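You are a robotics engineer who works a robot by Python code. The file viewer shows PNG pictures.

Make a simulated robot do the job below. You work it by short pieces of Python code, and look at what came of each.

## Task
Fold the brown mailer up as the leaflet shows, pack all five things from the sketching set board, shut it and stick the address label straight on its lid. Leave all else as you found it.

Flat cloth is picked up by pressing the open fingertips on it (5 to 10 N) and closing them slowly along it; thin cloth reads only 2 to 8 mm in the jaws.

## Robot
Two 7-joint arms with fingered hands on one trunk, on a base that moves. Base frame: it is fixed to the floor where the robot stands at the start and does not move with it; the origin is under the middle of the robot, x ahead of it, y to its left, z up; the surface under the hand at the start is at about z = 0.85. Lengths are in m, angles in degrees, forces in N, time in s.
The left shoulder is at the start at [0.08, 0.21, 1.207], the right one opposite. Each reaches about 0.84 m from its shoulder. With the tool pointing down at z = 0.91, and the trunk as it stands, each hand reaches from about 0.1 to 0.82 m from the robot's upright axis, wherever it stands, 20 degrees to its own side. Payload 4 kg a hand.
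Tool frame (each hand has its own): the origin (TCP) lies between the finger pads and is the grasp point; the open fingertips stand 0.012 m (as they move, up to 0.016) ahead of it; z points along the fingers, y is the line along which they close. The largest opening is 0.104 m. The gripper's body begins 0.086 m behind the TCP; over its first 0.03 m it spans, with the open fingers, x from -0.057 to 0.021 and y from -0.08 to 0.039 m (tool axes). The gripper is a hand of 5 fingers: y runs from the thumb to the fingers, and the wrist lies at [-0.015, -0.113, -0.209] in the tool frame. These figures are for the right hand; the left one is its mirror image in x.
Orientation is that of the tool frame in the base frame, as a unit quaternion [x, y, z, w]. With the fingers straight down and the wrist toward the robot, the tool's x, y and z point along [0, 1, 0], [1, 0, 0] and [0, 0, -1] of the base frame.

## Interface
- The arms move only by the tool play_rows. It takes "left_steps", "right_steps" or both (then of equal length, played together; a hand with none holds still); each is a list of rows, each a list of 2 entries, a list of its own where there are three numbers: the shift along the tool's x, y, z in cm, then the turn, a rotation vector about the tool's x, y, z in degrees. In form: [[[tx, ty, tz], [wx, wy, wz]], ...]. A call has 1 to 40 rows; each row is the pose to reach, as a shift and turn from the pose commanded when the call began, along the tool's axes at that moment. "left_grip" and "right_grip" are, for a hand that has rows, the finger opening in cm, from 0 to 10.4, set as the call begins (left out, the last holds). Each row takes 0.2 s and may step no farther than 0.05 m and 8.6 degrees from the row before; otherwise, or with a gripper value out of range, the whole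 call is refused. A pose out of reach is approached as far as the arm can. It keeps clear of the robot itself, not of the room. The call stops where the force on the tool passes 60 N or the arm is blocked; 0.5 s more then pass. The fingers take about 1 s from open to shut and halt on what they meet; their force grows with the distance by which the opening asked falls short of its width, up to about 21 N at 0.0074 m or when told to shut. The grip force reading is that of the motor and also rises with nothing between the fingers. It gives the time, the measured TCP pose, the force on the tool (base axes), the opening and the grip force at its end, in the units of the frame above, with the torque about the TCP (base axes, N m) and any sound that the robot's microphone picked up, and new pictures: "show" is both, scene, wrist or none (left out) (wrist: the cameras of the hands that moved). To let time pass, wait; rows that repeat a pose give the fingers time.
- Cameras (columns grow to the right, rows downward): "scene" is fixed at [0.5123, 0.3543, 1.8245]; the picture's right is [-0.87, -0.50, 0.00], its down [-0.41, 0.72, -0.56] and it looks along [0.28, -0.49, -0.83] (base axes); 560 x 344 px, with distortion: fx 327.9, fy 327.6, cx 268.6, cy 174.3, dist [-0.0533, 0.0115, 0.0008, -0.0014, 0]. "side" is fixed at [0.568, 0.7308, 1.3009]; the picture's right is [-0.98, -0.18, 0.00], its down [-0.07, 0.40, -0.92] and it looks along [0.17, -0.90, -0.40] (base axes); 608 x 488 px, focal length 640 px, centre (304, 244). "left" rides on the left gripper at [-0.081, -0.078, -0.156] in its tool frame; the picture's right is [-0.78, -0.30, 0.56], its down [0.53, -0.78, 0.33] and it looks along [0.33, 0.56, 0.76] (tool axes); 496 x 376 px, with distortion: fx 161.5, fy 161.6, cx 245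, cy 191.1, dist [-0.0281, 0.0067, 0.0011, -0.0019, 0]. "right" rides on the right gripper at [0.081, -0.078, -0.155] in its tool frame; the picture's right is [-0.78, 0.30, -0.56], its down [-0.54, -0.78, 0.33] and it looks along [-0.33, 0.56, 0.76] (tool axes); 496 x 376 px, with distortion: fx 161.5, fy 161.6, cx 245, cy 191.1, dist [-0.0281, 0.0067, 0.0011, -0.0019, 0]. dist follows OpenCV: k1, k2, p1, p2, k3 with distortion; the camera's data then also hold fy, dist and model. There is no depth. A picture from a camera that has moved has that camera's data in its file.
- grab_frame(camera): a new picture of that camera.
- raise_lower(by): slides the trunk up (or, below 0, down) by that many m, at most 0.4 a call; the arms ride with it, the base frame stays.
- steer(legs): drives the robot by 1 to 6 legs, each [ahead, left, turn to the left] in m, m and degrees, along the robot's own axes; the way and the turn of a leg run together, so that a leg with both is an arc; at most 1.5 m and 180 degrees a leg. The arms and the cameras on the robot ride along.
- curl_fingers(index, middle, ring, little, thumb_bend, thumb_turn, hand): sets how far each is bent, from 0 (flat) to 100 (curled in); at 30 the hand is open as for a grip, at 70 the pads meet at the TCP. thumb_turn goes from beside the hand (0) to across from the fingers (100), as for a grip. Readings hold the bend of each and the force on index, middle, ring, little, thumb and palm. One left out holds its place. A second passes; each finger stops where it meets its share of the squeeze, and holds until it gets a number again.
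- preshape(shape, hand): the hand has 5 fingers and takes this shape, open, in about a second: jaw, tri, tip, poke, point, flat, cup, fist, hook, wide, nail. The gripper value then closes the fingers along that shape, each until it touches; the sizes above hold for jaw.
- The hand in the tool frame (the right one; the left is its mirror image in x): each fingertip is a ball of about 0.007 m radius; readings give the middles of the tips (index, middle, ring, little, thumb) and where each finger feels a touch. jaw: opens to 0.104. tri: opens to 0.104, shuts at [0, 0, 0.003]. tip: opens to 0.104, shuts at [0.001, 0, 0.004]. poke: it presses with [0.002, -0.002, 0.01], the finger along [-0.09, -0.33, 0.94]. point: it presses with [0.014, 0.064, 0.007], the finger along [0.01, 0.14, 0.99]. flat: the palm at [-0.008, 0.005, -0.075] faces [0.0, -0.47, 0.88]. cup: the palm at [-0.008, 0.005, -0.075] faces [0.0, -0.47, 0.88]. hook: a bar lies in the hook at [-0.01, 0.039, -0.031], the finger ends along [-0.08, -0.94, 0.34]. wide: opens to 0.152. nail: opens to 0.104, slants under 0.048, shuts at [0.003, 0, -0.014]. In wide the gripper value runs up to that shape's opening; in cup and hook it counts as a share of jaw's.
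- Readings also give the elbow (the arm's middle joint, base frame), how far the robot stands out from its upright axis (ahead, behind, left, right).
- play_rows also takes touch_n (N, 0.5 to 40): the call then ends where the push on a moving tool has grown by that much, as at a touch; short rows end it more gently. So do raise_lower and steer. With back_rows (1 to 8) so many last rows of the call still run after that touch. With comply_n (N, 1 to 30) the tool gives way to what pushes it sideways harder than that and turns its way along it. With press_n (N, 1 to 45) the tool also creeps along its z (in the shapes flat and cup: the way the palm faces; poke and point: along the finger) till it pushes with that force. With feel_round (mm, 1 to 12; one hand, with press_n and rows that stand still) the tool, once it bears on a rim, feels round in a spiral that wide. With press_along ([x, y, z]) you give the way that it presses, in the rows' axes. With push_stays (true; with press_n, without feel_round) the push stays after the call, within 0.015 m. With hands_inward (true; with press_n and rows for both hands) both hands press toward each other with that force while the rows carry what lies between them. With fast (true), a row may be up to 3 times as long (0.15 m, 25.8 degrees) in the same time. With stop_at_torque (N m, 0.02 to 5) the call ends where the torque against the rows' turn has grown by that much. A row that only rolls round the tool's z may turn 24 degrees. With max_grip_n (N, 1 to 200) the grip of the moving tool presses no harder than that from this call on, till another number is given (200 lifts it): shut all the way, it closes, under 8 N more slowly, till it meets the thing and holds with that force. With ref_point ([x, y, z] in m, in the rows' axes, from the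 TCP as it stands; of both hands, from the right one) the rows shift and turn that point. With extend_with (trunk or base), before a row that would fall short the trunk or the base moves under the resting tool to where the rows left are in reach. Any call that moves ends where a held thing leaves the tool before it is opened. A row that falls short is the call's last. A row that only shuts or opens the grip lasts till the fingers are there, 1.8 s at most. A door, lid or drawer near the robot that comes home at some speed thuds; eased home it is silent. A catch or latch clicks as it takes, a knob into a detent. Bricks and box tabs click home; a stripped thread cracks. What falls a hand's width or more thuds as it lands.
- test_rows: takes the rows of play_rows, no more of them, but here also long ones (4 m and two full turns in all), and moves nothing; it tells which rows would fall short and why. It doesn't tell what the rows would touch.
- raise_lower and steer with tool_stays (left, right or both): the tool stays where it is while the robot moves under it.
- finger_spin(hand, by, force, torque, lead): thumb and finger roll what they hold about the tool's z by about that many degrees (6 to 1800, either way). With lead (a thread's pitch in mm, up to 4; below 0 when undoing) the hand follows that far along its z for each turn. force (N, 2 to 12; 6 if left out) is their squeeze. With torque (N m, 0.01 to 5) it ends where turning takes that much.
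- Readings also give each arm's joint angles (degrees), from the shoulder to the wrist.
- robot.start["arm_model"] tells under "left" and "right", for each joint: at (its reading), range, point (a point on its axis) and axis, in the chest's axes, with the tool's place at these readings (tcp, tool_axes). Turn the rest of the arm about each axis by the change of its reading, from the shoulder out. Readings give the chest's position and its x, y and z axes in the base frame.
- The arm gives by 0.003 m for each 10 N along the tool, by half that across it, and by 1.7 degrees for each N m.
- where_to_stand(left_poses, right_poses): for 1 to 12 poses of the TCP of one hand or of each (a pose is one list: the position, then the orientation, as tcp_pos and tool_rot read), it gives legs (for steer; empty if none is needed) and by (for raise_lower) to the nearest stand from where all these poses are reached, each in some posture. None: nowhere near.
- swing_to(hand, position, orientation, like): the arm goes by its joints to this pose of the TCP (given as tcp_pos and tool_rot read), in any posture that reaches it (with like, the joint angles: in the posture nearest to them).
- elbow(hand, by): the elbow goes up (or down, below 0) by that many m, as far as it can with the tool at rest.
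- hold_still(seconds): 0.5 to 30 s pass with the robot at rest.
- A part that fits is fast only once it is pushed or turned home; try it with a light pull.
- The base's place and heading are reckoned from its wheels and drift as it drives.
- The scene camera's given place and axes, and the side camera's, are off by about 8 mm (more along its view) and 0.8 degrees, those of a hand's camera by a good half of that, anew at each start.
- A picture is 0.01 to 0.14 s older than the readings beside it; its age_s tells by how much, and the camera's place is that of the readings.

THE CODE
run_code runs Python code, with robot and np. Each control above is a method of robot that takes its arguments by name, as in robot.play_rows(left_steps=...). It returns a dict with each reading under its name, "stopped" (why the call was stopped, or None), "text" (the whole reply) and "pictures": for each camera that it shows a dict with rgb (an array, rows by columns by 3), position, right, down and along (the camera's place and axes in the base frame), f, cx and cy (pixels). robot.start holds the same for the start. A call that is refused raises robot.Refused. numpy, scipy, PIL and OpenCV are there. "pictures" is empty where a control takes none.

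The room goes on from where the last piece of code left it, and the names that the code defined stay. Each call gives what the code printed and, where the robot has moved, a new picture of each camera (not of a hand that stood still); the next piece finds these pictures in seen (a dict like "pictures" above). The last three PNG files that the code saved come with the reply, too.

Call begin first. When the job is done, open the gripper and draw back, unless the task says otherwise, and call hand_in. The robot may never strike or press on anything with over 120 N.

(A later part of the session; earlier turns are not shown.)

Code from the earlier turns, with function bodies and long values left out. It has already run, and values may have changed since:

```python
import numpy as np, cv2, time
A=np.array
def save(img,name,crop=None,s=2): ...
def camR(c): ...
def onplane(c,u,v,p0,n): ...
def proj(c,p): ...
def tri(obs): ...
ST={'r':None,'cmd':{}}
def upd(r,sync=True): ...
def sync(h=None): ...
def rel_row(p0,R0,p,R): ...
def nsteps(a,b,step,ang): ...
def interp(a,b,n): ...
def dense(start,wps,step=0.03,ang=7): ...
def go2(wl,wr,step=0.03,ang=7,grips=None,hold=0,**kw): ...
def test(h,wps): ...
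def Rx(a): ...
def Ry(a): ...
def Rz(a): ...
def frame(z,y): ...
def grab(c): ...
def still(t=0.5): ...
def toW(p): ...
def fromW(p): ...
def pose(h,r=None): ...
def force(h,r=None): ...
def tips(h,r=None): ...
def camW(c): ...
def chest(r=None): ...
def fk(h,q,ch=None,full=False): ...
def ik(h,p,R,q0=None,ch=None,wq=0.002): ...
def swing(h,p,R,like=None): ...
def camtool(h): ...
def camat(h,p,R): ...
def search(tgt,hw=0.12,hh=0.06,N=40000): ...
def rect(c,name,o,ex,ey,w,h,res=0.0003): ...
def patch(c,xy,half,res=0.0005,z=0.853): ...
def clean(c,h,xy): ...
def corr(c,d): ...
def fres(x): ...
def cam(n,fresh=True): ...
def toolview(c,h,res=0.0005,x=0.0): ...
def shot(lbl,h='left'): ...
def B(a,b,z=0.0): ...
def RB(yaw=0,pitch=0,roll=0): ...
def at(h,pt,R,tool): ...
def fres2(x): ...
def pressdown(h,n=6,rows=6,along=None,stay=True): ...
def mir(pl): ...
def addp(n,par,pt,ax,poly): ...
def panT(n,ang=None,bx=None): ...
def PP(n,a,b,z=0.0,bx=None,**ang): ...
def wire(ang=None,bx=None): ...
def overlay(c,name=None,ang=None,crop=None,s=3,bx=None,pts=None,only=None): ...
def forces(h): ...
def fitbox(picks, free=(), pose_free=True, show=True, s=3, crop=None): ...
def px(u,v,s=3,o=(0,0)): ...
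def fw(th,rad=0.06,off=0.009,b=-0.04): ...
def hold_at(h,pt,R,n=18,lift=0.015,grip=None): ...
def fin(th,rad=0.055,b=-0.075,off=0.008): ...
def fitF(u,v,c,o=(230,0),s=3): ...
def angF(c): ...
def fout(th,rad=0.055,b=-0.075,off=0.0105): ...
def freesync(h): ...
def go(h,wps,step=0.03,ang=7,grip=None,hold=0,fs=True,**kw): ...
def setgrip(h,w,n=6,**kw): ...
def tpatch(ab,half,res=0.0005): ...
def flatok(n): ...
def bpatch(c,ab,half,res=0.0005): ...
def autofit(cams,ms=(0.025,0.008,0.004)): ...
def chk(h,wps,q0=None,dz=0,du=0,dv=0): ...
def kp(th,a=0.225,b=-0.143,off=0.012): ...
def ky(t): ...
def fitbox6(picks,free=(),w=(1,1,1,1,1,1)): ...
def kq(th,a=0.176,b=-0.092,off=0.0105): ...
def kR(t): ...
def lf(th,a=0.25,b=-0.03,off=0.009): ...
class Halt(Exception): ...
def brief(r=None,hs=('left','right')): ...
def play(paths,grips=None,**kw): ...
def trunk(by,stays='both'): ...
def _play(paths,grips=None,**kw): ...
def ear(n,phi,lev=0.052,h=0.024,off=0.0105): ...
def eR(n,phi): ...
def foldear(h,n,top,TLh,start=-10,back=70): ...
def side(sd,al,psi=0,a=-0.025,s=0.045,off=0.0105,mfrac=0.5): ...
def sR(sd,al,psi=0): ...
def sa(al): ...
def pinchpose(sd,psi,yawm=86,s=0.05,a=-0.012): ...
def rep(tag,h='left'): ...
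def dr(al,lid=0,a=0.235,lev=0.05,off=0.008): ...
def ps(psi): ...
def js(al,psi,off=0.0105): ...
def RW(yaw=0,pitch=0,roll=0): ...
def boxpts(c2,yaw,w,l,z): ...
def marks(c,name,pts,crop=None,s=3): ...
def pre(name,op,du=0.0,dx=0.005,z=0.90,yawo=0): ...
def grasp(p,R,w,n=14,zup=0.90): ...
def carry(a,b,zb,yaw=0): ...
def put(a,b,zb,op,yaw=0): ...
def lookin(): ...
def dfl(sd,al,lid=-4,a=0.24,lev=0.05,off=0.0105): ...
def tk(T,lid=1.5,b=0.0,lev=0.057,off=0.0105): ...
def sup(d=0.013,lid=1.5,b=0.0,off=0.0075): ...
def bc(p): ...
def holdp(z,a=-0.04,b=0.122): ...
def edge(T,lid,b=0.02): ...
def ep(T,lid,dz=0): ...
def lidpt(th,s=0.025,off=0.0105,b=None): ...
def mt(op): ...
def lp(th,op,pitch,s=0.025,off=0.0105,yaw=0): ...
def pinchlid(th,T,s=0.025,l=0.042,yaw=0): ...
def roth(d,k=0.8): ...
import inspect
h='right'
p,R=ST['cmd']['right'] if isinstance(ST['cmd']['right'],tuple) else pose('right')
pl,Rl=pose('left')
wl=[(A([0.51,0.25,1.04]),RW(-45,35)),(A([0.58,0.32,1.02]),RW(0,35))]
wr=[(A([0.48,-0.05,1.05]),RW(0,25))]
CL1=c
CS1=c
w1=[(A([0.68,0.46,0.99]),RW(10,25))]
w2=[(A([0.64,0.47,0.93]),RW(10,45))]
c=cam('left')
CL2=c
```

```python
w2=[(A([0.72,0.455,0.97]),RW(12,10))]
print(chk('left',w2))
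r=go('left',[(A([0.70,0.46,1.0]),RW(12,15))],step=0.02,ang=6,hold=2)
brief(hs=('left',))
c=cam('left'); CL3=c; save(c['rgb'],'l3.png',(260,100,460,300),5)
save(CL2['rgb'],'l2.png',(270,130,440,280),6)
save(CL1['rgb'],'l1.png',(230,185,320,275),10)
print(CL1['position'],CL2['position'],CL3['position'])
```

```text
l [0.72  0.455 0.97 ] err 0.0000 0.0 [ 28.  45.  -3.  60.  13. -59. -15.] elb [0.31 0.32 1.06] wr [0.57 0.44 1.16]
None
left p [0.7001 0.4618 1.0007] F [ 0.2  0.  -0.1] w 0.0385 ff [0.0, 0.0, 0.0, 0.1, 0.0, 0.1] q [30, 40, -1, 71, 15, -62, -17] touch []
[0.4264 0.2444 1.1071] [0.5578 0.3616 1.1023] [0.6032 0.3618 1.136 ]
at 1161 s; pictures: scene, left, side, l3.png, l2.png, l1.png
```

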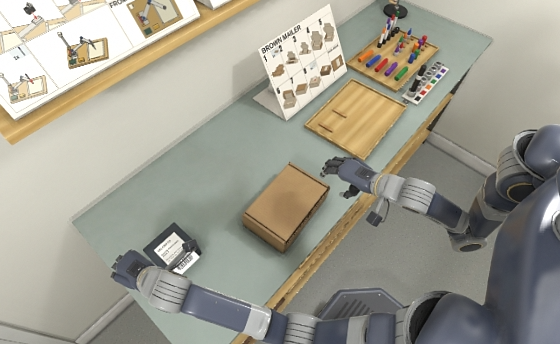

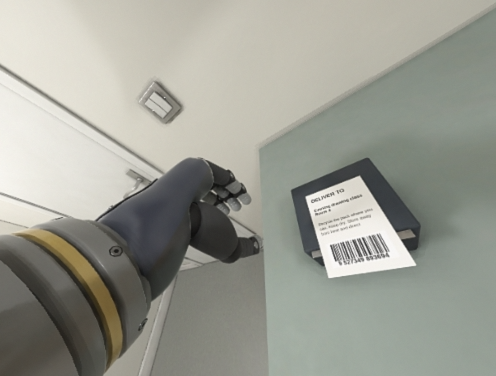

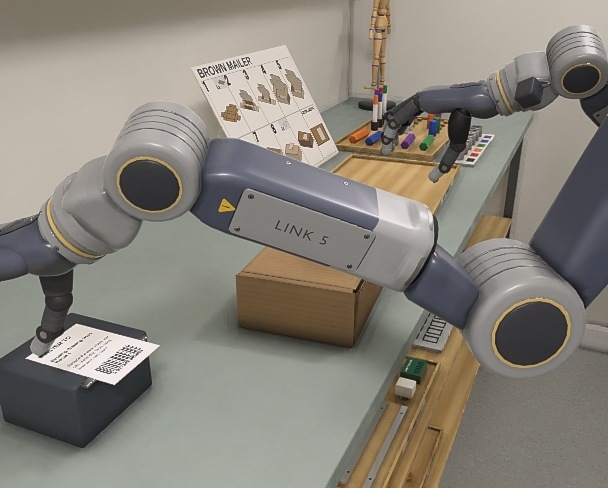

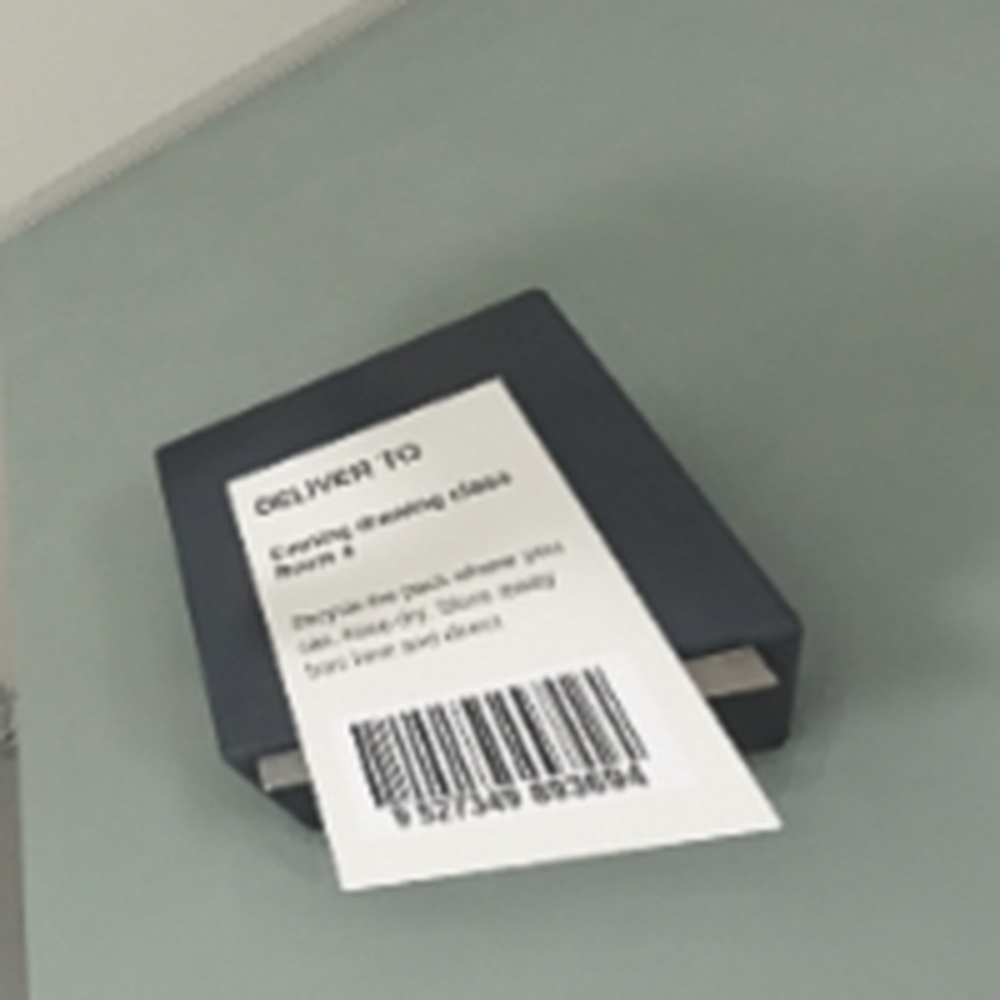

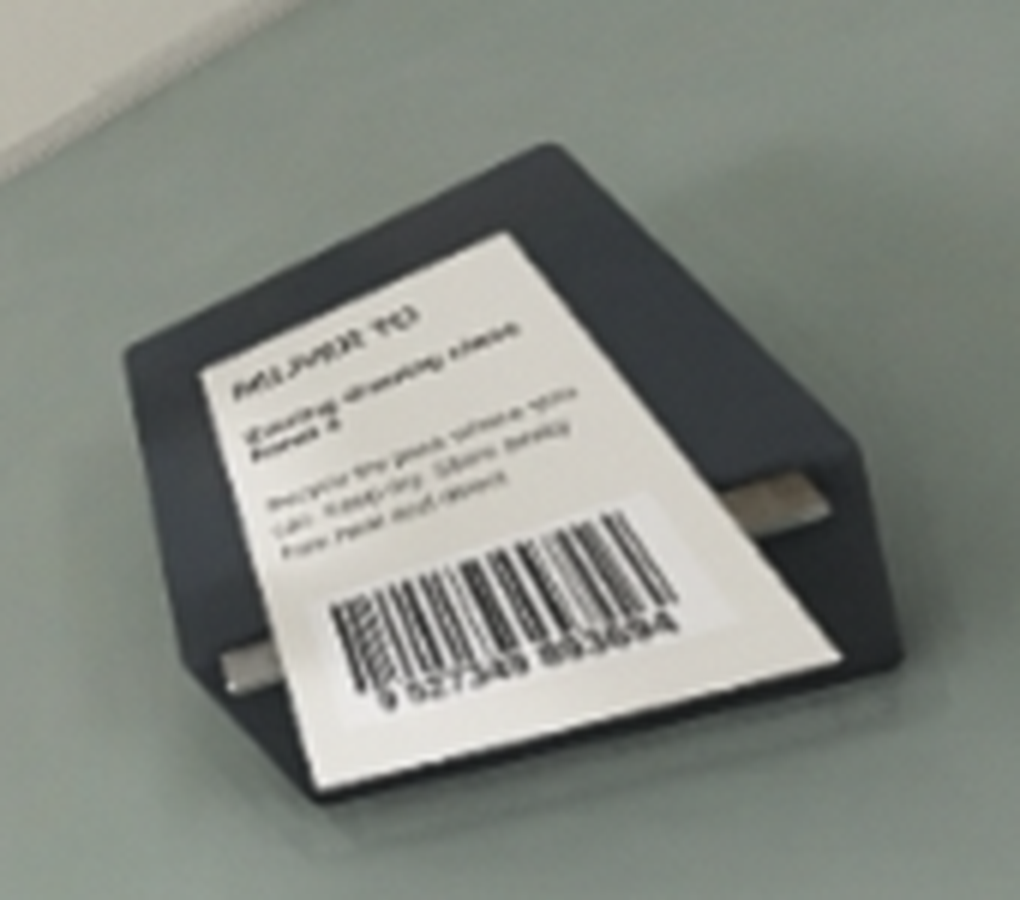

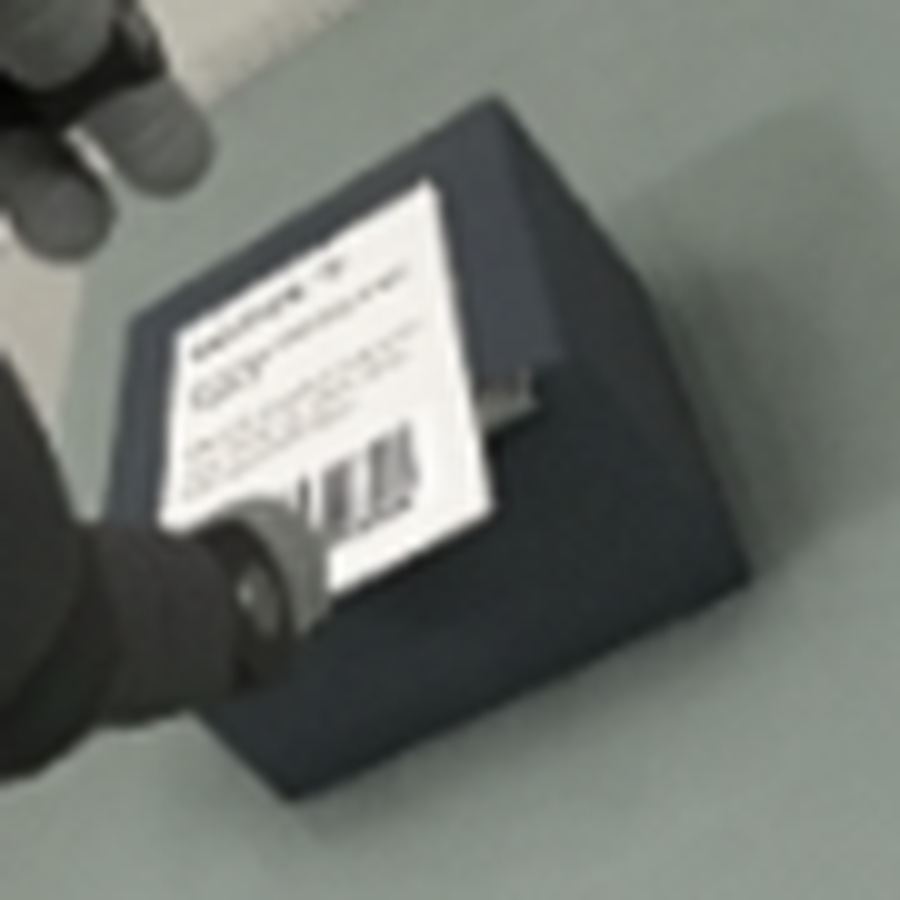

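```python
print(px(0,0,5,(260,100)))
P3=lambda u,v:(CL3,)+tuple(px(u,v,5,(260,100)))
P2=lambda u,v:(CL2,)+tuple(px(u,v,6,(270,130)))
P1=lambda u,v:(CL1,)+tuple(px(u,v,10,(230,185)))
PS=lambda u,v:(CS1,)+tuple(px(u,v,5,(0,280)))
pts={'FL':[P3(226,481),P2(199,373),P1(176,330),PS(124,392)],
'FR':[P3(500,377),P2(508,232),P1(431,178),PS(381,217)],
'NR':[P3(783,826),P2(843,657),P1(494,512),PS(803,326)],
'NL':[P3(343,891),P2(316,792),PS(573,526)],
'barR':[P3(781,683),P2(832,512),P1(540,405),PS(740,285)],
'barL':[P3(264,789),P2(228,692),PS(437,540)],
'dFR':[P3(540,287),P2(556,140),P1(496,92),PS(355,163)],
'dNRb':[P2(905,663),P1(752,578),PS(760,527)],
'dNLb':[P2(315,803),P1(290,802),PS(415,840)]}
LP={}
for k,v in pts.items():
    a=tri(v); b=tri(v[:-1])
    print(k,a,b)
    LP[k]=a[0] if isinstance(a,tuple) else a
```

```text
(259.5, 99.5)
FL (array([0.7599, 0.4085, 0.9275]), array([0.0008, 0.0011, 0.0012, 0.0011])) (array([0.7605, 0.4086, 0.9275]), array([0.0004, 0.0013, 0.0009]))
FR (array([0.7604, 0.332 , 0.9273]), array([0.0005, 0.0008, 0.0007, 0.0005])) (array([0.761 , 0.3321, 0.927 ]), array([0.0003, 0.0009, 0.0006]))
NR (array([0.6465, 0.3307, 0.9269]), array([0.0006, 0.0007, 0.0004, 0.001 ])) (array([0.6473, 0.331 , 0.9258]), array([0.0002, 0.0002, 0.0001]))
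NL (array([0.6452, 0.4074, 0.9269]), array([0.0007, 0.0004, 0.0008])) (array([0.6463, 0.4082, 0.9247]), array([0.0002, 0.0002]))
barR (array([0.671, 0.319, 0.924]), array([0.0006, 0.0008, 0.0005, 0.0006])) (array([0.6717, 0.3191, 0.923 ]), array([0.0007, 0.0005, 0.0002]))
barL (array([0.6694, 0.4195, 0.9249]), array([0.0012, 0.0006, 0.0016])) (array([0.6715, 0.4208, 0.9221]), array([0.0003, 0.0003]))
dFR (array([0.7867, 0.3118, 0.9246]), array([0.0004, 0.0004, 0.0004, 0.0004])) (array([0.7871, 0.3118, 0.9244]), array([0.0002, 0.0005, 0.0003]))
dNRb (array([0.6804, 0.3106, 0.8527]), array([0.0002, 0.001 , 0.0013])) (array([0.6803, 0.3107, 0.8539]), array([0.0003, 0.0003]))
dNLb (array([0.6789, 0.4274, 0.8536]), array([0.0006, 0.0006, 0.0008])) (array([0.6798, 0.4278, 0.853 ]), array([0.0004, 0.0004]))
at 1161 s; pictures: none, as the robot has not moved
```

```python
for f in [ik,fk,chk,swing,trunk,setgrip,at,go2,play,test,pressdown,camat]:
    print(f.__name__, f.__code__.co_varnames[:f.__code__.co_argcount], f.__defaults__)
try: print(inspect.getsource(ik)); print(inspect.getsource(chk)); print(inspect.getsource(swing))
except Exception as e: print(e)
r=go('left',[(A([0.62,0.42,1.03]),RW(5,25)),(A([0.56,0.37,1.02]),RW(0,35))],step=0.02,ang=6)
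r=upd(robot.preshape(shape='tri',hand='left'))
setgrip('left',3.0,3)
print(ST['r'].get('left_fingertips'), [k for k in ST['r'].keys() if k.startswith('left')])
p,R=pose('left'); print(np.round((tips('left')-p)@R,4))
print(chk('left',[(A([0.57,0.37,0.98]),RW(0,50)),(A([0.58,0.37,0.96]),RW(0,65)),(A([0.655,0.37,0.9265]),RW(0,65)),(A([0.56,0.37,1.0]),RW(0,65)),(B(-0.04,-0.019,0.14),RB(0,65))]))
```

```text
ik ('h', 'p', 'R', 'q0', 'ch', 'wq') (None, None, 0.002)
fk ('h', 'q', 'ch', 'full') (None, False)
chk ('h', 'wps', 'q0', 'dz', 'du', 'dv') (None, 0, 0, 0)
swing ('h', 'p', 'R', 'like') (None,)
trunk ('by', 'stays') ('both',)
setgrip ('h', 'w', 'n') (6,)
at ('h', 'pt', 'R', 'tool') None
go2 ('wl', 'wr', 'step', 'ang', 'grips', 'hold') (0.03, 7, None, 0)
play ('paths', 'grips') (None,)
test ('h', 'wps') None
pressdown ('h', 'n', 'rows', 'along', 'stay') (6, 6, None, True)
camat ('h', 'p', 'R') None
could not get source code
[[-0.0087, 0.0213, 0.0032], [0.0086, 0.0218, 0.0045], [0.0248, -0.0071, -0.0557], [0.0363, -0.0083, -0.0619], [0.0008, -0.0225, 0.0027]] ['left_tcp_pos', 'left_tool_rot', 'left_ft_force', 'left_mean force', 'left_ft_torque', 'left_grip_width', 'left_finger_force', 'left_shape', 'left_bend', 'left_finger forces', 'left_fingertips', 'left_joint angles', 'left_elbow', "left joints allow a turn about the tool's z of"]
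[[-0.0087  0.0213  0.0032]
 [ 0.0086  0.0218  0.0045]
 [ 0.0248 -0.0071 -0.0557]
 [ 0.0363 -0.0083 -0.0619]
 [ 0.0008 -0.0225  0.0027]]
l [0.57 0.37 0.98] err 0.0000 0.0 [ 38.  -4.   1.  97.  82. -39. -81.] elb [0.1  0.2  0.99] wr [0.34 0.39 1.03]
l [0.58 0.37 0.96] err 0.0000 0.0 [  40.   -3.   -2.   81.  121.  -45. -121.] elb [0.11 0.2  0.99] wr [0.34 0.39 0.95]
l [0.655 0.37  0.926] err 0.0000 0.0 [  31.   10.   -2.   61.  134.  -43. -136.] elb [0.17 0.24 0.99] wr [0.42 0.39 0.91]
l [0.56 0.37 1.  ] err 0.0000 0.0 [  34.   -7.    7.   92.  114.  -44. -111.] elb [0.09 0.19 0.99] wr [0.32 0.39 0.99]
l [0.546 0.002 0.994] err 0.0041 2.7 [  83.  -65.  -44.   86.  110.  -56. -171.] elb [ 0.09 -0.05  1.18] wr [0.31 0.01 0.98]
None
at 1167 s; pictures: scene, left, side
```

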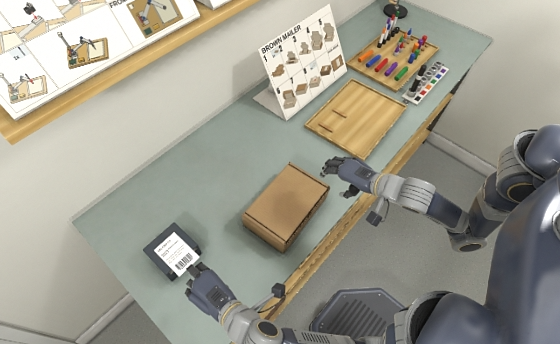

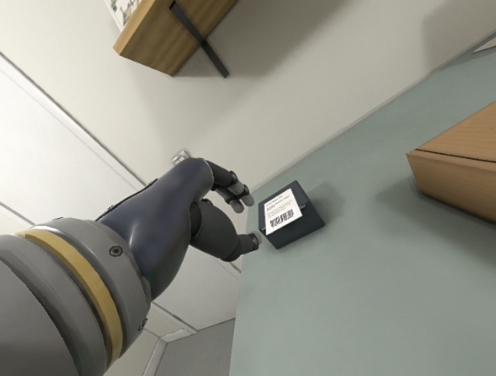

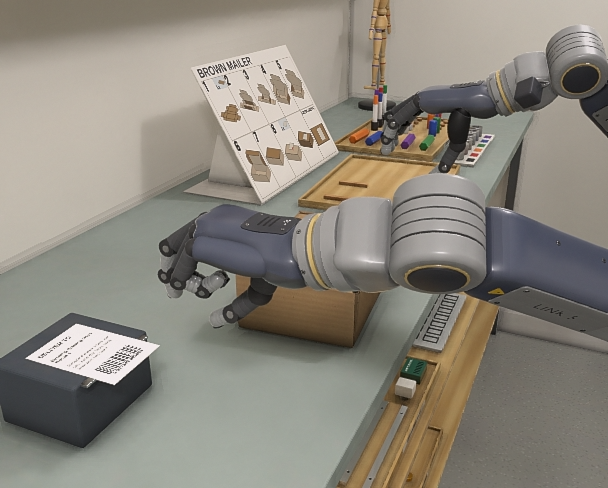

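```python
q0=[25,5,0,75,-30,40,30]
pk=[(A([0.55,0.37,1.06]),RW(0,65)),(A([0.58,0.37,0.96]),RW(0,65)),(A([0.655,0.37,0.9265]),RW(0,65)),(A([0.56,0.37,1.0]),RW(0,65))]
for dz in [0.04,0.08]:
    print('dz',dz); chk('left',pk,q0=q0,dz=dz)
pl=[(A([0.55,0.15,1.03]),RW(0,65)),(B(-0.04,-0.019,0.14),RB(0,65)),(B(-0.045,-0.019,0.11),RB(0,72)),(B(-0.10,-0.019,0.11),RB(0,72))]
for dv in [-0.15,-0.22,-0.28]:
    print('dv',dv); chk('left',pl,q0=[10,0,0,90,0,35,0],dz=0.08,dv=dv,du=-0.02)
    chk('right',[(B(0.035,-0.019,0.10),RB(70,15)),(B(0.035,-0.019,0.10),RB(90,15))],dz=0.08,dv=dv,du=-0.02)
print(ST['r']['text'])
```

```text
dz 0.04
l [0.55 0.37 1.06] err 0.0000 0.0 [ 26.  -9.  14.  97. -68.  42.  74.] elb [0.08 0.19 1.04] wr [0.31 0.39 1.05]
l [0.58 0.37 0.96] err 0.0000 0.0 [ 25.  -2.  13.  72. -52.  49.  50.] elb [0.11 0.21 1.03] wr [0.34 0.39 0.95]
l [0.655 0.37  0.926] err 0.0000 0.0 [ 21.  13.  13.  50. -46.  50.  38.] elb [0.19 0.24 1.03] wr [0.42 0.39 0.91]
l [0.56 0.37 1.  ] err 0.0000 0.0 [ 22.  -7.  17.  83. -57.  46.  59.] elb [0.09 0.2  1.03] wr [0.32 0.39 0.99]
dz 0.08
l [0.55 0.37 1.06] err 0.0000 0.0 [ 26.  -8.  14.  89. -61.  45.  64.] elb [0.08 0.19 1.07] wr [0.31 0.39 1.05]
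l [0.58 0.37 0.96] err 0.0000 0.0 [ 25.   1.  14.  61. -49.  55.  42.] elb [0.13 0.21 1.07] wr [0.34 0.39 0.95]
l [0.655 0.37  0.926] err 0.0000 0.0 [ 22.  18.  15.  36. -45.  58.  31.] elb [0.21 0.25 1.08] wr [0.42 0.39 0.91]
l [0.56 0.37 1.  ] err 0.0000 0.0 [ 22.  -5.  17.  74. -52.  51.  51.] elb [0.1  0.2  1.07] wr [0.32 0.39 0.99]
dv -0.15
l [0.55 0.15 1.03] err 0.0000 0.0 [ -3. -13.  21.  86. -30.  34.  34.] elb [0.03 0.07 1.08] wr [0.31 0.17 1.02]
l [0.546 0.002 0.994] err 0.0000 0.0 [ 21. -14. -30.  78.  18.  39. -24.] elb [0.03 0.05 1.08] wr [ 0.31 -0.    0.98]
l [0.541 0.001 0.964] err 0.0000 0.0 [ 20.  -9. -32.  62.  17.  57. -20.] elb [0.06 0.06 1.07] wr [ 0.31 -0.    0.92]
l [ 0.486 -0.003  0.964] err 0.0000 0.0 [ 16. -18. -26.  68.  11.  60. -18.] elb [0.01 0.05 1.09] wr [ 0.25 -0.01  0.92]
r [0.621 0.008 0.954] err 0.0000 0.0 [-20.  49.  -7.  31.  55. -54. -72.] elb [ 0.32 -0.28  1.16] wr [ 0.59 -0.15  1.13]
r [0.621 0.008 0.954] err 0.0077 2.4 [-20.  65. -16.   3.  73. -62. -99.] elb [ 0.37 -0.26  1.23] wr [ 0.63 -0.16  1.13]
dv -0.22
l [0.55 0.15 1.03] err 0.0000 0.0 [ 16.  -5.  22.  80. -55.  46.  56.] elb [ 0.08 -0.02  1.07] wr [0.31 0.17 1.02]
l [0.546 0.002 0.994] err 0.0000 0.0 [ 40. -17. -27.  80. -18.  37.   9.] elb [ 0.03 -0.06  1.09] wr [ 0.31 -0.    0.98]
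l [0.541 0.001 0.964] err 0.0000 0.0 [ 43. -12. -31.  64. -11.  55.   3.] elb [ 0.05 -0.04  1.08] wr [ 0.31 -0.    0.92]
l [ 0.486 -0.003  0.964] err 0.0000 0.0 [ 38. -21. -20.  70. -19.  59.   8.] elb [ 0.02 -0.07  1.1 ] wr [ 0.25 -0.01  0.92]
r [0.621 0.008 0.954] err 0.0000 0.0 [-31.  61.  20.  10.  37. -45. -79.] elb [ 0.33 -0.28  1.21] wr [ 0.59 -0.15  1.13]
r [0.621 0.008 0.954] err 0.0208 5.9 [-27.  65. -16.   3.  74. -53. -96.] elb [ 0.36 -0.3   1.23] wr [ 0.61 -0.16  1.13]
dv -0.28
l [0.55 0.15 1.03] err 0.0000 0.0 [ 35.   4.  15.  73. -66.  56.  64.] elb [ 0.12 -0.06  1.07] wr [0.31 0.17 1.02]
l [0.546 0.002 0.994] err 0.0000 0.0 [ 44. -14. -19.  79. -33.  40.  26.] elb [ 0.05 -0.11  1.08] wr [ 0.31 -0.    0.98]
l [0.541 0.001 0.964] err 0.0000 0.0 [ 47.  -9. -23.  63. -23.  56.  16.] elb [ 0.07 -0.1   1.08] wr [ 0.31 -0.    0.92]
l [ 0.486 -0.003  0.964] err 0.0000 0.0 [ 44. -18. -12.  69. -31.  61.  22.] elb [ 0.04 -0.13  1.09] wr [ 0.25 -0.01  0.92]
r [0.621 0.008 0.954] err 0.0152 3.3 [-35.  65.  -1.   3.  57. -34. -78.] elb [ 0.33 -0.33  1.22] wr [ 0.57 -0.16  1.13]
r [0.621 0.008 0.954] err 0.0367 9.4 [-32.  66. -37.   3.  95. -45. -93.] elb [ 0.35 -0.34  1.23] wr [ 0.58 -0.18  1.14]
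time_s: 1166.7
left_tcp_pos: [0.7568, 0.2389, 1.0229]
left_tool_rot: [0.748, 0.592, 0.187, 0.235]
left_ft_force: [-0.3, 0.3, 0.3]
left_mean force: [0.06, 0.03, -0.28]
left_ft_torque: [-0.01, -0.02, 0.0]
left_grip_width: 0.0302
left_finger_force: 0.0
left_shape: tri
left_bend: [58.0, 58.0, 95.0, 96.0, 58.0, 100.0]
left_finger forces: [0.1, 0.0, 0.1, 0.0, 0.0, 0.0]
left_fingertips: [[-0.0087, 0.0213, 0.0032], [0.0086, 0.0218, 0.0045], [0.0248, -0.0071, -0.0557], [0.0363, -0.0083, -0.0619], [0.0008, -0.0225, 0.0027]]
left_joint angles: [35.9, 2.8, 2.2, 111.4, 44.6, -56.0, -42.5]
left_elbow: [0.3058, 0.1905, 0.985]
right_tcp_pos: [0.5797, -0.1492, 1.0516]
right_tool_rot: [0.766, 0.605, 0.133, 0.17]
right_ft_force: [-0.2, -0.7, 0.0]
right_mean force: [0.01, 0.14, -0.1]
right_ft_torque: [0.04, 0.0, 0.0]
right_grip_width: 0.0591
right_finger_force: 0.1
right_shape: jaw
right_bend: [47.0, 47.0, 47.0, 47.0, 47.0, 99.0]
right_finger forces: [0.1, 0.1, 0.0, 0.1, 0.1, 0.1]
right_fingertips: [[0.0053, 0.0367, 0.0038], [-0.0114, 0.0372, 0.0039], [-0.027, 0.0378, 0.0004], [-0.042, 0.0395, -0.0123], [0.0, -0.0378, 0.0027]]
right_joint angles: [-18.0, -0.5, -23.8, 129.6, -37.1, -77.3, 31.7]
right_elbow: [0.1964, -0.2224, 0.9888]
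left joints allow a turn about the tool's z of: [230.0, -130.0]
trunk travel left (down, up): [-0.663, 0.177]
robot x, y, heading: [0.1862, 0.0111, -13.3]
stands out: [0.536, 0.27, 0.422, 0.298]
chest position: [0.188, 0.0104, 1.2888]
chest axes: [[0.9721, -0.2344, -0.0014], [0.2344, 0.9721, -0.0005], [0.0015, 0.0002, 1.0]]
at 1167 s; pictures: none, as the robot has not moved
```

```python
r=go('left',[(A([0.53,0.37,1.10]),RW(0,35))],step=0.03)
r=trunk(0.04)
r=swing('left',A([0.55,0.37,1.10]),RW(0,65),like=[26,-9,14,100,-68,42,74])
brief()
print(ST['r']['chest position'])
print(test('left',pk[1:3]))
```

```text
chest [0.0628 0.0142 1.3264] None
left p [0.5508 0.3696 1.101 ] F [-0.1 -0.   0.3] w 0.0303 ff [0.0, 0.0, 0.1, 0.1, 0.0, 0.0] q [-49, -33, 62, 104, -6, 18, 36] touch []
right p [ 0.4807 -0.0498  1.0515] F [-0.9  0.2 -0.8] w 0.0591 ff [0.0, 0.1, 0.0, 0.0, 0.0, 0.0] q [-15, -8, -24, 126, -40, -67, 36] touch []
[0.1883, 0.0104, 1.3275]
every row is in reach
left fingertips at the last pose, as now bent (base frame): [[0.857, 0.207, 0.944], [0.862, 0.224, 0.944], [0.802, 0.255, 0.942], [0.798, 0.267, 0.944], [0.84, 0.22, 0.903]]
at 1173 s; pictures: scene, left, side
```

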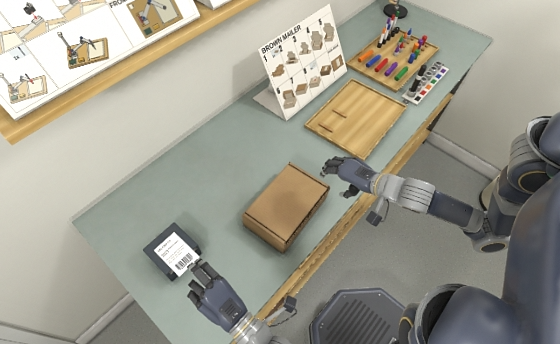

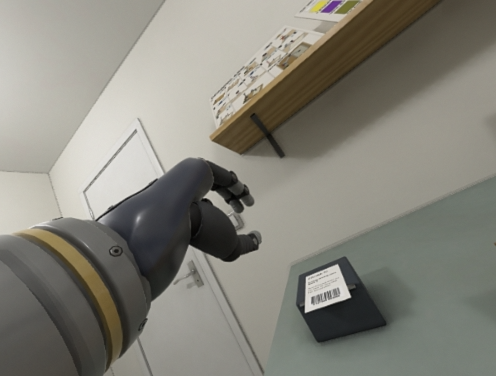

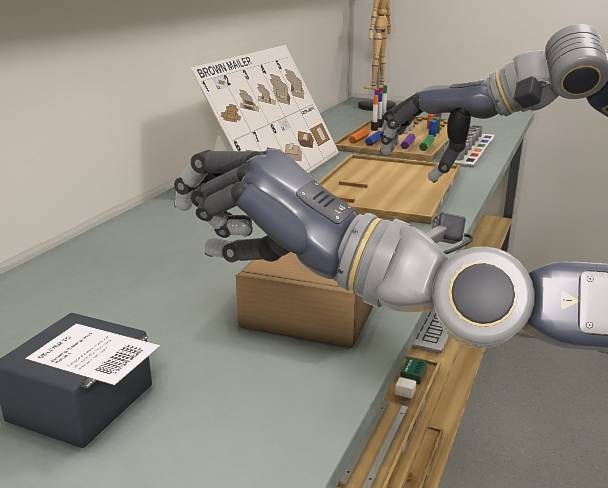

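```python
RL=RW(0.6,65)
r=go('left',[(A([0.57,0.369,0.98]),RL)],step=0.02)
brief(hs=('left',))
r=go('left',[(A([0.60,0.369,0.945]),RL),(A([0.62,0.369,0.93]),RL)],step=0.005,hold=1,fs=False,touch_n=5)
print(r['stopped']); brief(hs=('left',))
print(np.round(tips('left'),4))
c=cam('left'); CL4=c; save(c['rgb'],'l.png',(190,150,350,290),6)
c=cam('side'); save(c['rgb'],'s.png',(0,220,608,488),2)
```

```text
left p [0.5696 0.3696 0.9794] F [-0.3  0.7 -0.5] w 0.0303 ff [0.1, 0.1, 0.0, 0.1, 0.0, 0.0] q [-50, -21, 62, 79, -9, 37, 28] touch []
None
left p [0.6195 0.3694 0.9278] F [-0.1 -0.8  1. ] w 0.0303 ff [0.0, 0.0, 0.0, 0.0, 0.0, 0.0] q [-88, -16, 96, 59, -6, 44, 22] touch []
[[0.6314 0.3608 0.9458]
 [0.6327 0.3781 0.9457]
 [0.567  0.3946 0.9444]
 [0.5596 0.4054 0.9463]
 [0.6125 0.3701 0.9063]]
at 1178 s; pictures: scene, left, side, l.png, s.png
```

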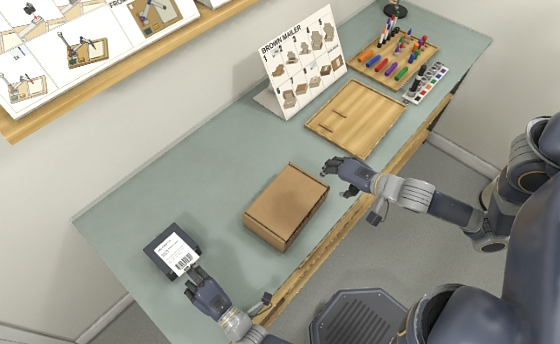

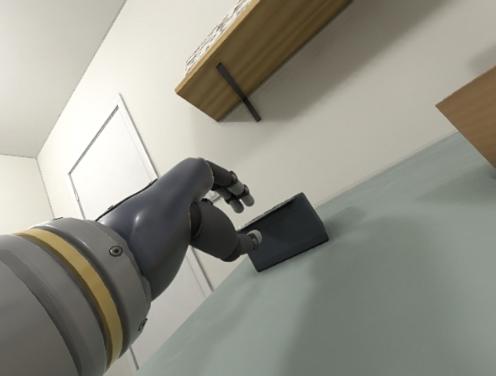

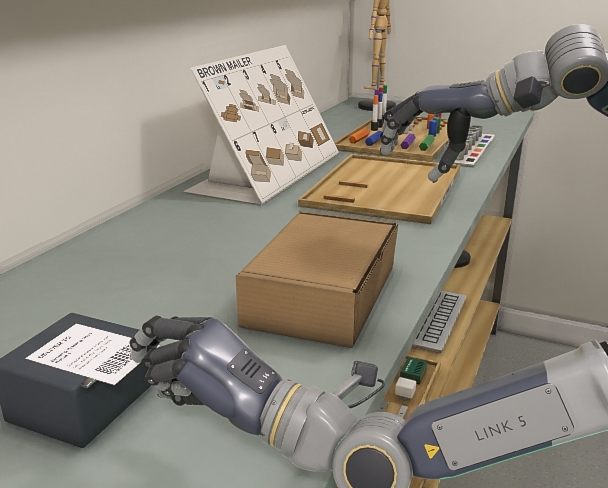

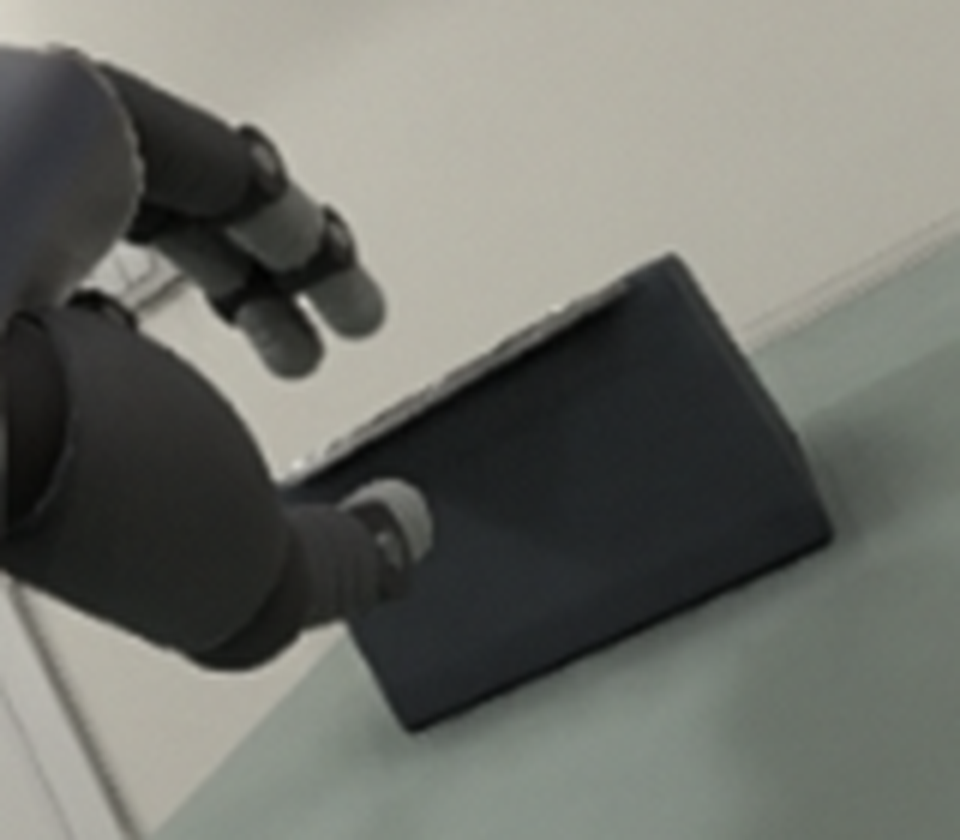

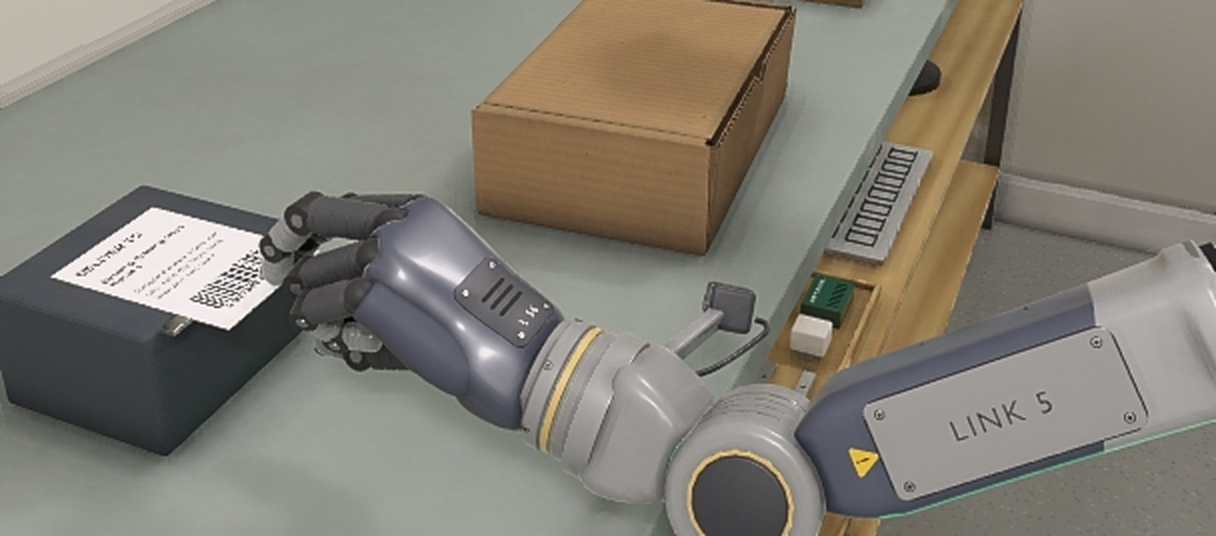

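```python
r=go('left',[(A([0.657,0.369,0.9295]),RL)],step=0.004,hold=1,fs=False,touch_n=4)
print(r['stopped']); brief(hs=('left',))
setgrip('left',1.2,4)
brief(hs=('left',)); print(np.round(tips('left'),4))
c=cam('left'); CL4=c; save(c['rgb'],'l.png',(190,150,350,290),6)
c=cam('side'); save(c['rgb'],'s.png',(0,280,240,460),4)
```

```text
None
left p [0.657  0.3701 0.9284] F [-0.5 -0.7  0.3] w 0.0303 ff [0.0, 0.0, 0.1, 0.0, 0.0, 0.1] q [-107, -22, 106, 52, 6, 44, 16] touch []
left p [0.6568 0.3702 0.9283] F [ 0.   0.1 -0.1] w 0.0107 ff [0.0, 0.1, 0.1, 0.1, 0.1, 0.1] q [-107, -22, 106, 52, 6, 44, 16] touch []
[[0.6662 0.3617 0.9385]
 [0.6664 0.3791 0.9393]
 [0.6032 0.3945 0.9461]
 [0.597  0.4061 0.9468]
 [0.6528 0.37   0.9134]]
at 1182 s; pictures: scene, left, side, l.png, s.png
```

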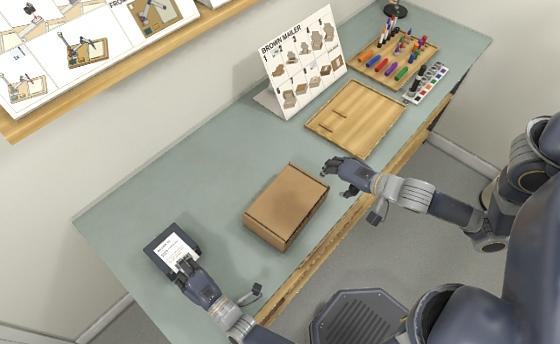

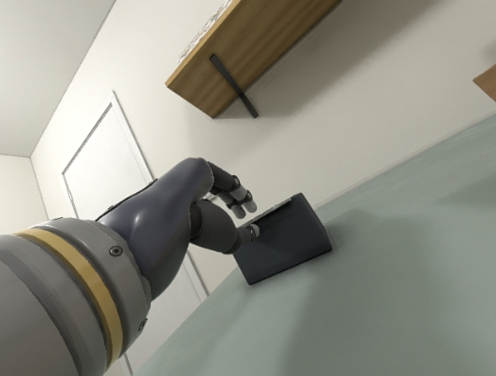

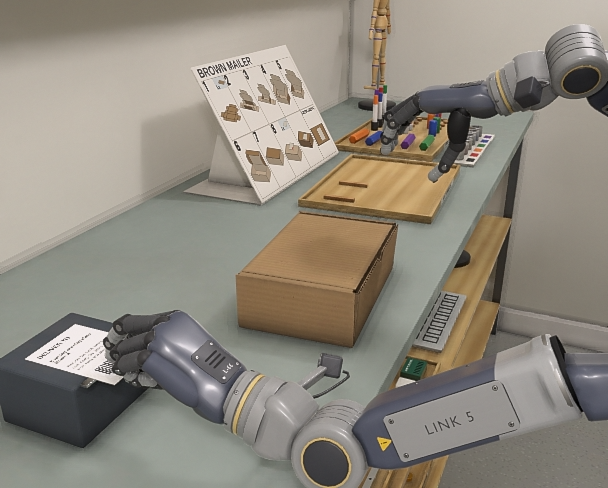

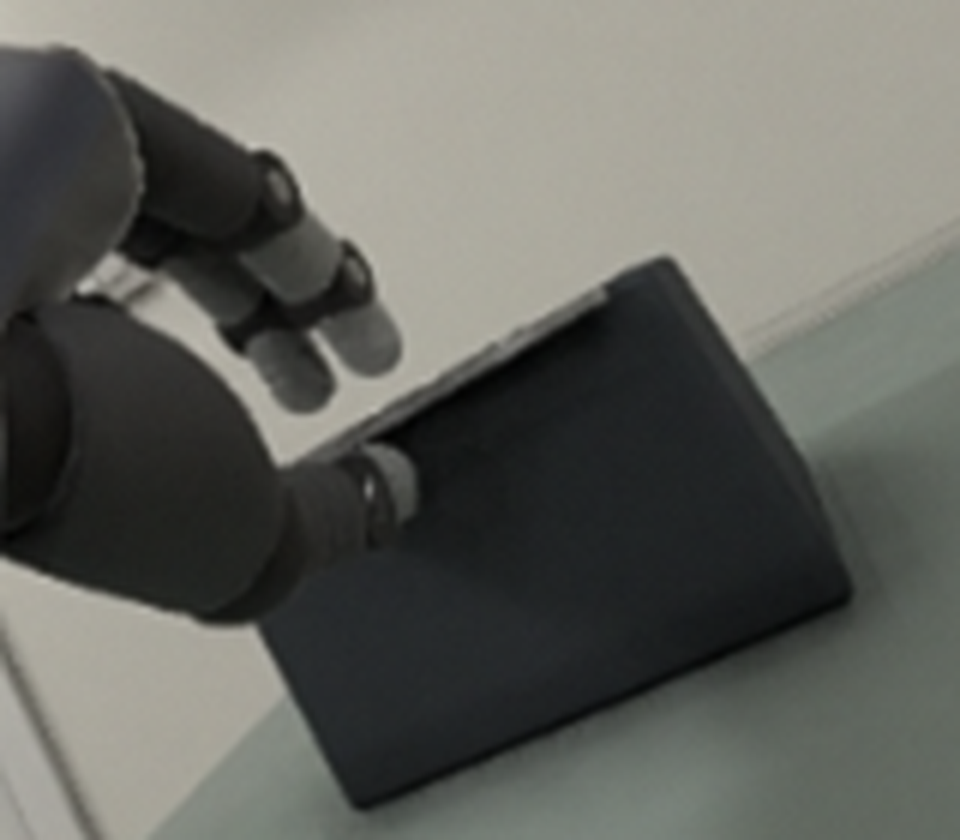

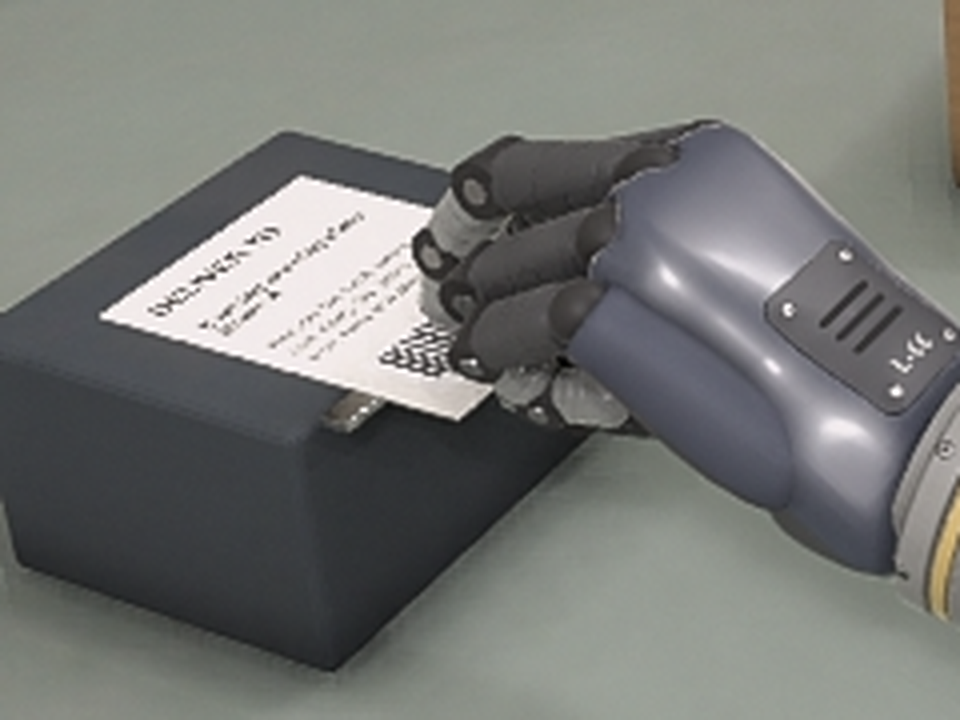

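```python
setgrip('left',0,8,max_grip_n=7)
brief(hs=('left',)); print(np.round(tips('left'),4)); print(ST['r']['left_finger_force'],ST['r']['left_ft_torque'], [l for l in ST['r']['text'].split('\n') if 'sound' in l or 'heard' in l])
c=cam('left'); CL4=c; save(c['rgb'],'l.png',(190,150,350,290),6)
c=cam('side'); save(c['rgb'],'s.png',(0,280,240,460),4)
```

```text
left p [0.6566 0.37   0.9289] F [ 0.  -0.1  0.6] w 0.0003 ff [3.3, 4.3, 0.0, 0.0, 6.6, 0.0] q [-107, -22, 106, 52, 6, 44, 16] touch [[0.663, 0.363, 0.928], [0.665, 0.378, 0.928], [0.648, 0.37, 0.929]]
[[0.6629 0.3617 0.9344]
 [0.6629 0.379  0.9337]
 [0.5952 0.395  0.9508]
 [0.5899 0.4055 0.9517]
 [0.6563 0.37   0.9225]]
7.3 [-0.01, -0.11, -0.01] []
at 1184 s; pictures: scene, left, side, l.png, s.png
```

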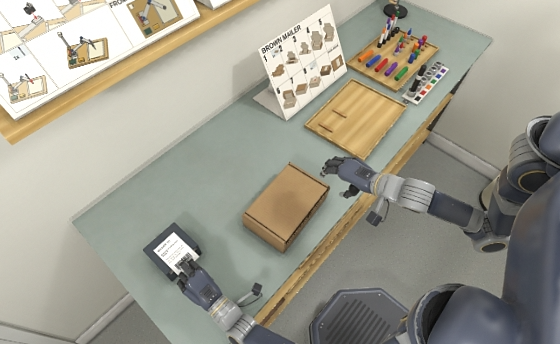

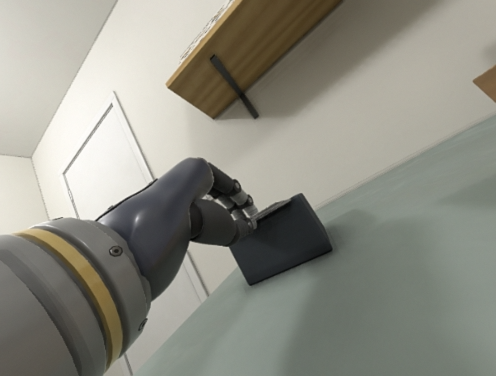

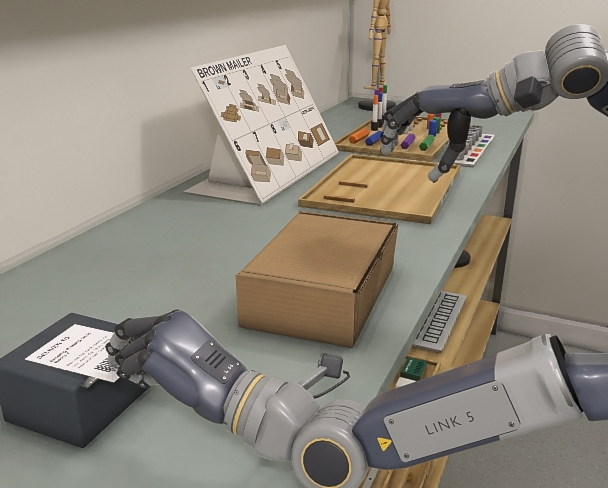

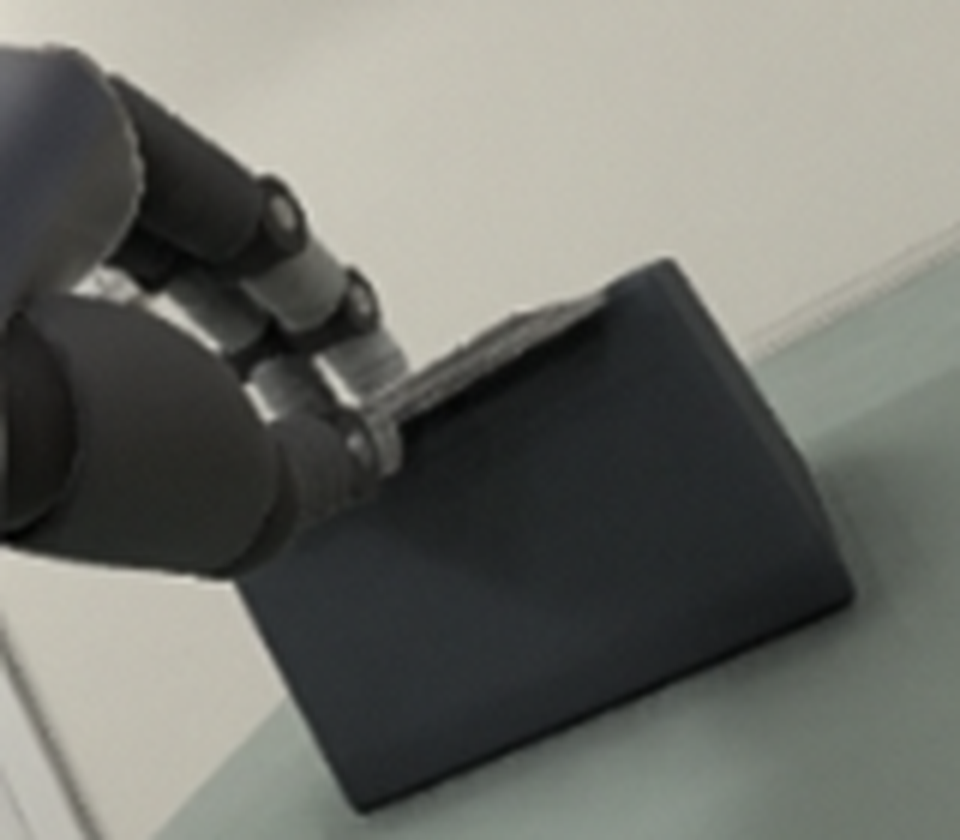

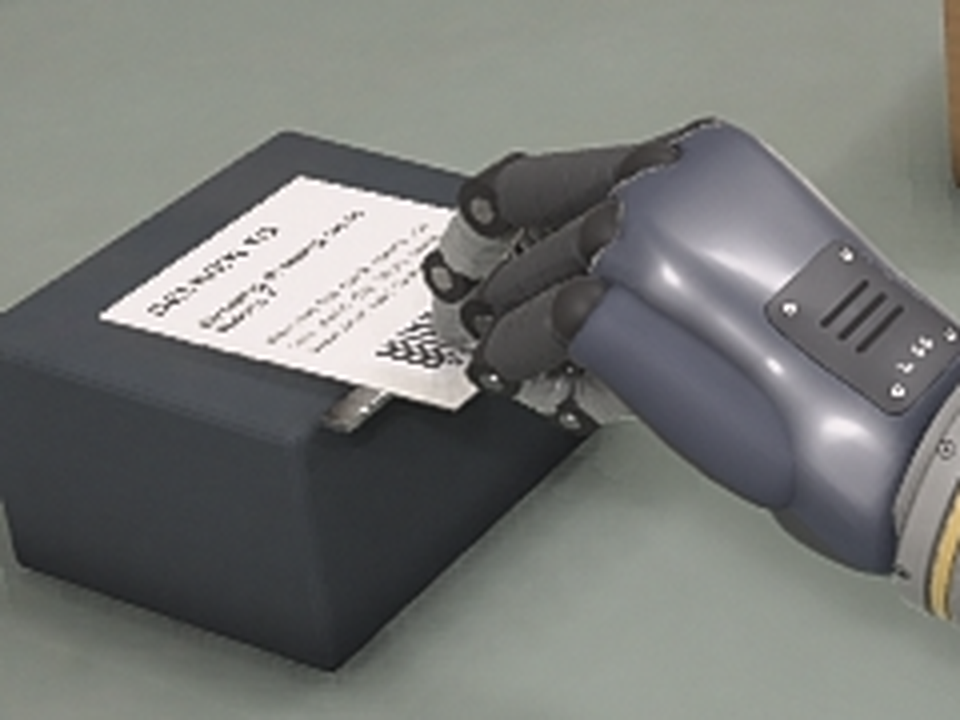

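```python
r=go('left',[(A([0.656,0.369,0.9415]),RL)],step=0.002,hold=2,fs=False)
print(r['stopped']); brief(hs=('left',)); print(np.round(tips('left'),4)); print(r['left_ft_torque'], [l for l in r['text'].split('\n') if 'sound' in l or 'heard' in l])
c=cam('left'); CL4=c; save(c['rgb'],'l.png',(190,150,350,290),6)
c=cam('side'); save(c['rgb'],'s.png',(0,280,240,460),4)
```

```text
None
left p [0.6546 0.3698 0.9398] F [ 0.1  0.4 -0.2] w 0.0003 ff [2.7, 2.7, 0.0, 0.1, 5.2, 0.0] q [-103, -21, 104, 56, 5, 41, 17] touch [[0.66, 0.362, 0.94], [0.66, 0.378, 0.939], [0.656, 0.37, 0.939]]
[[0.6609 0.3615 0.9453]
 [0.6609 0.3788 0.9446]
 [0.5926 0.3944 0.9637]
 [0.5873 0.4055 0.9642]
 [0.6548 0.3696 0.9335]]
[0.02, 0.0, 0.0] []
at 1186 s; pictures: scene, left, side, l.png, s.png
```

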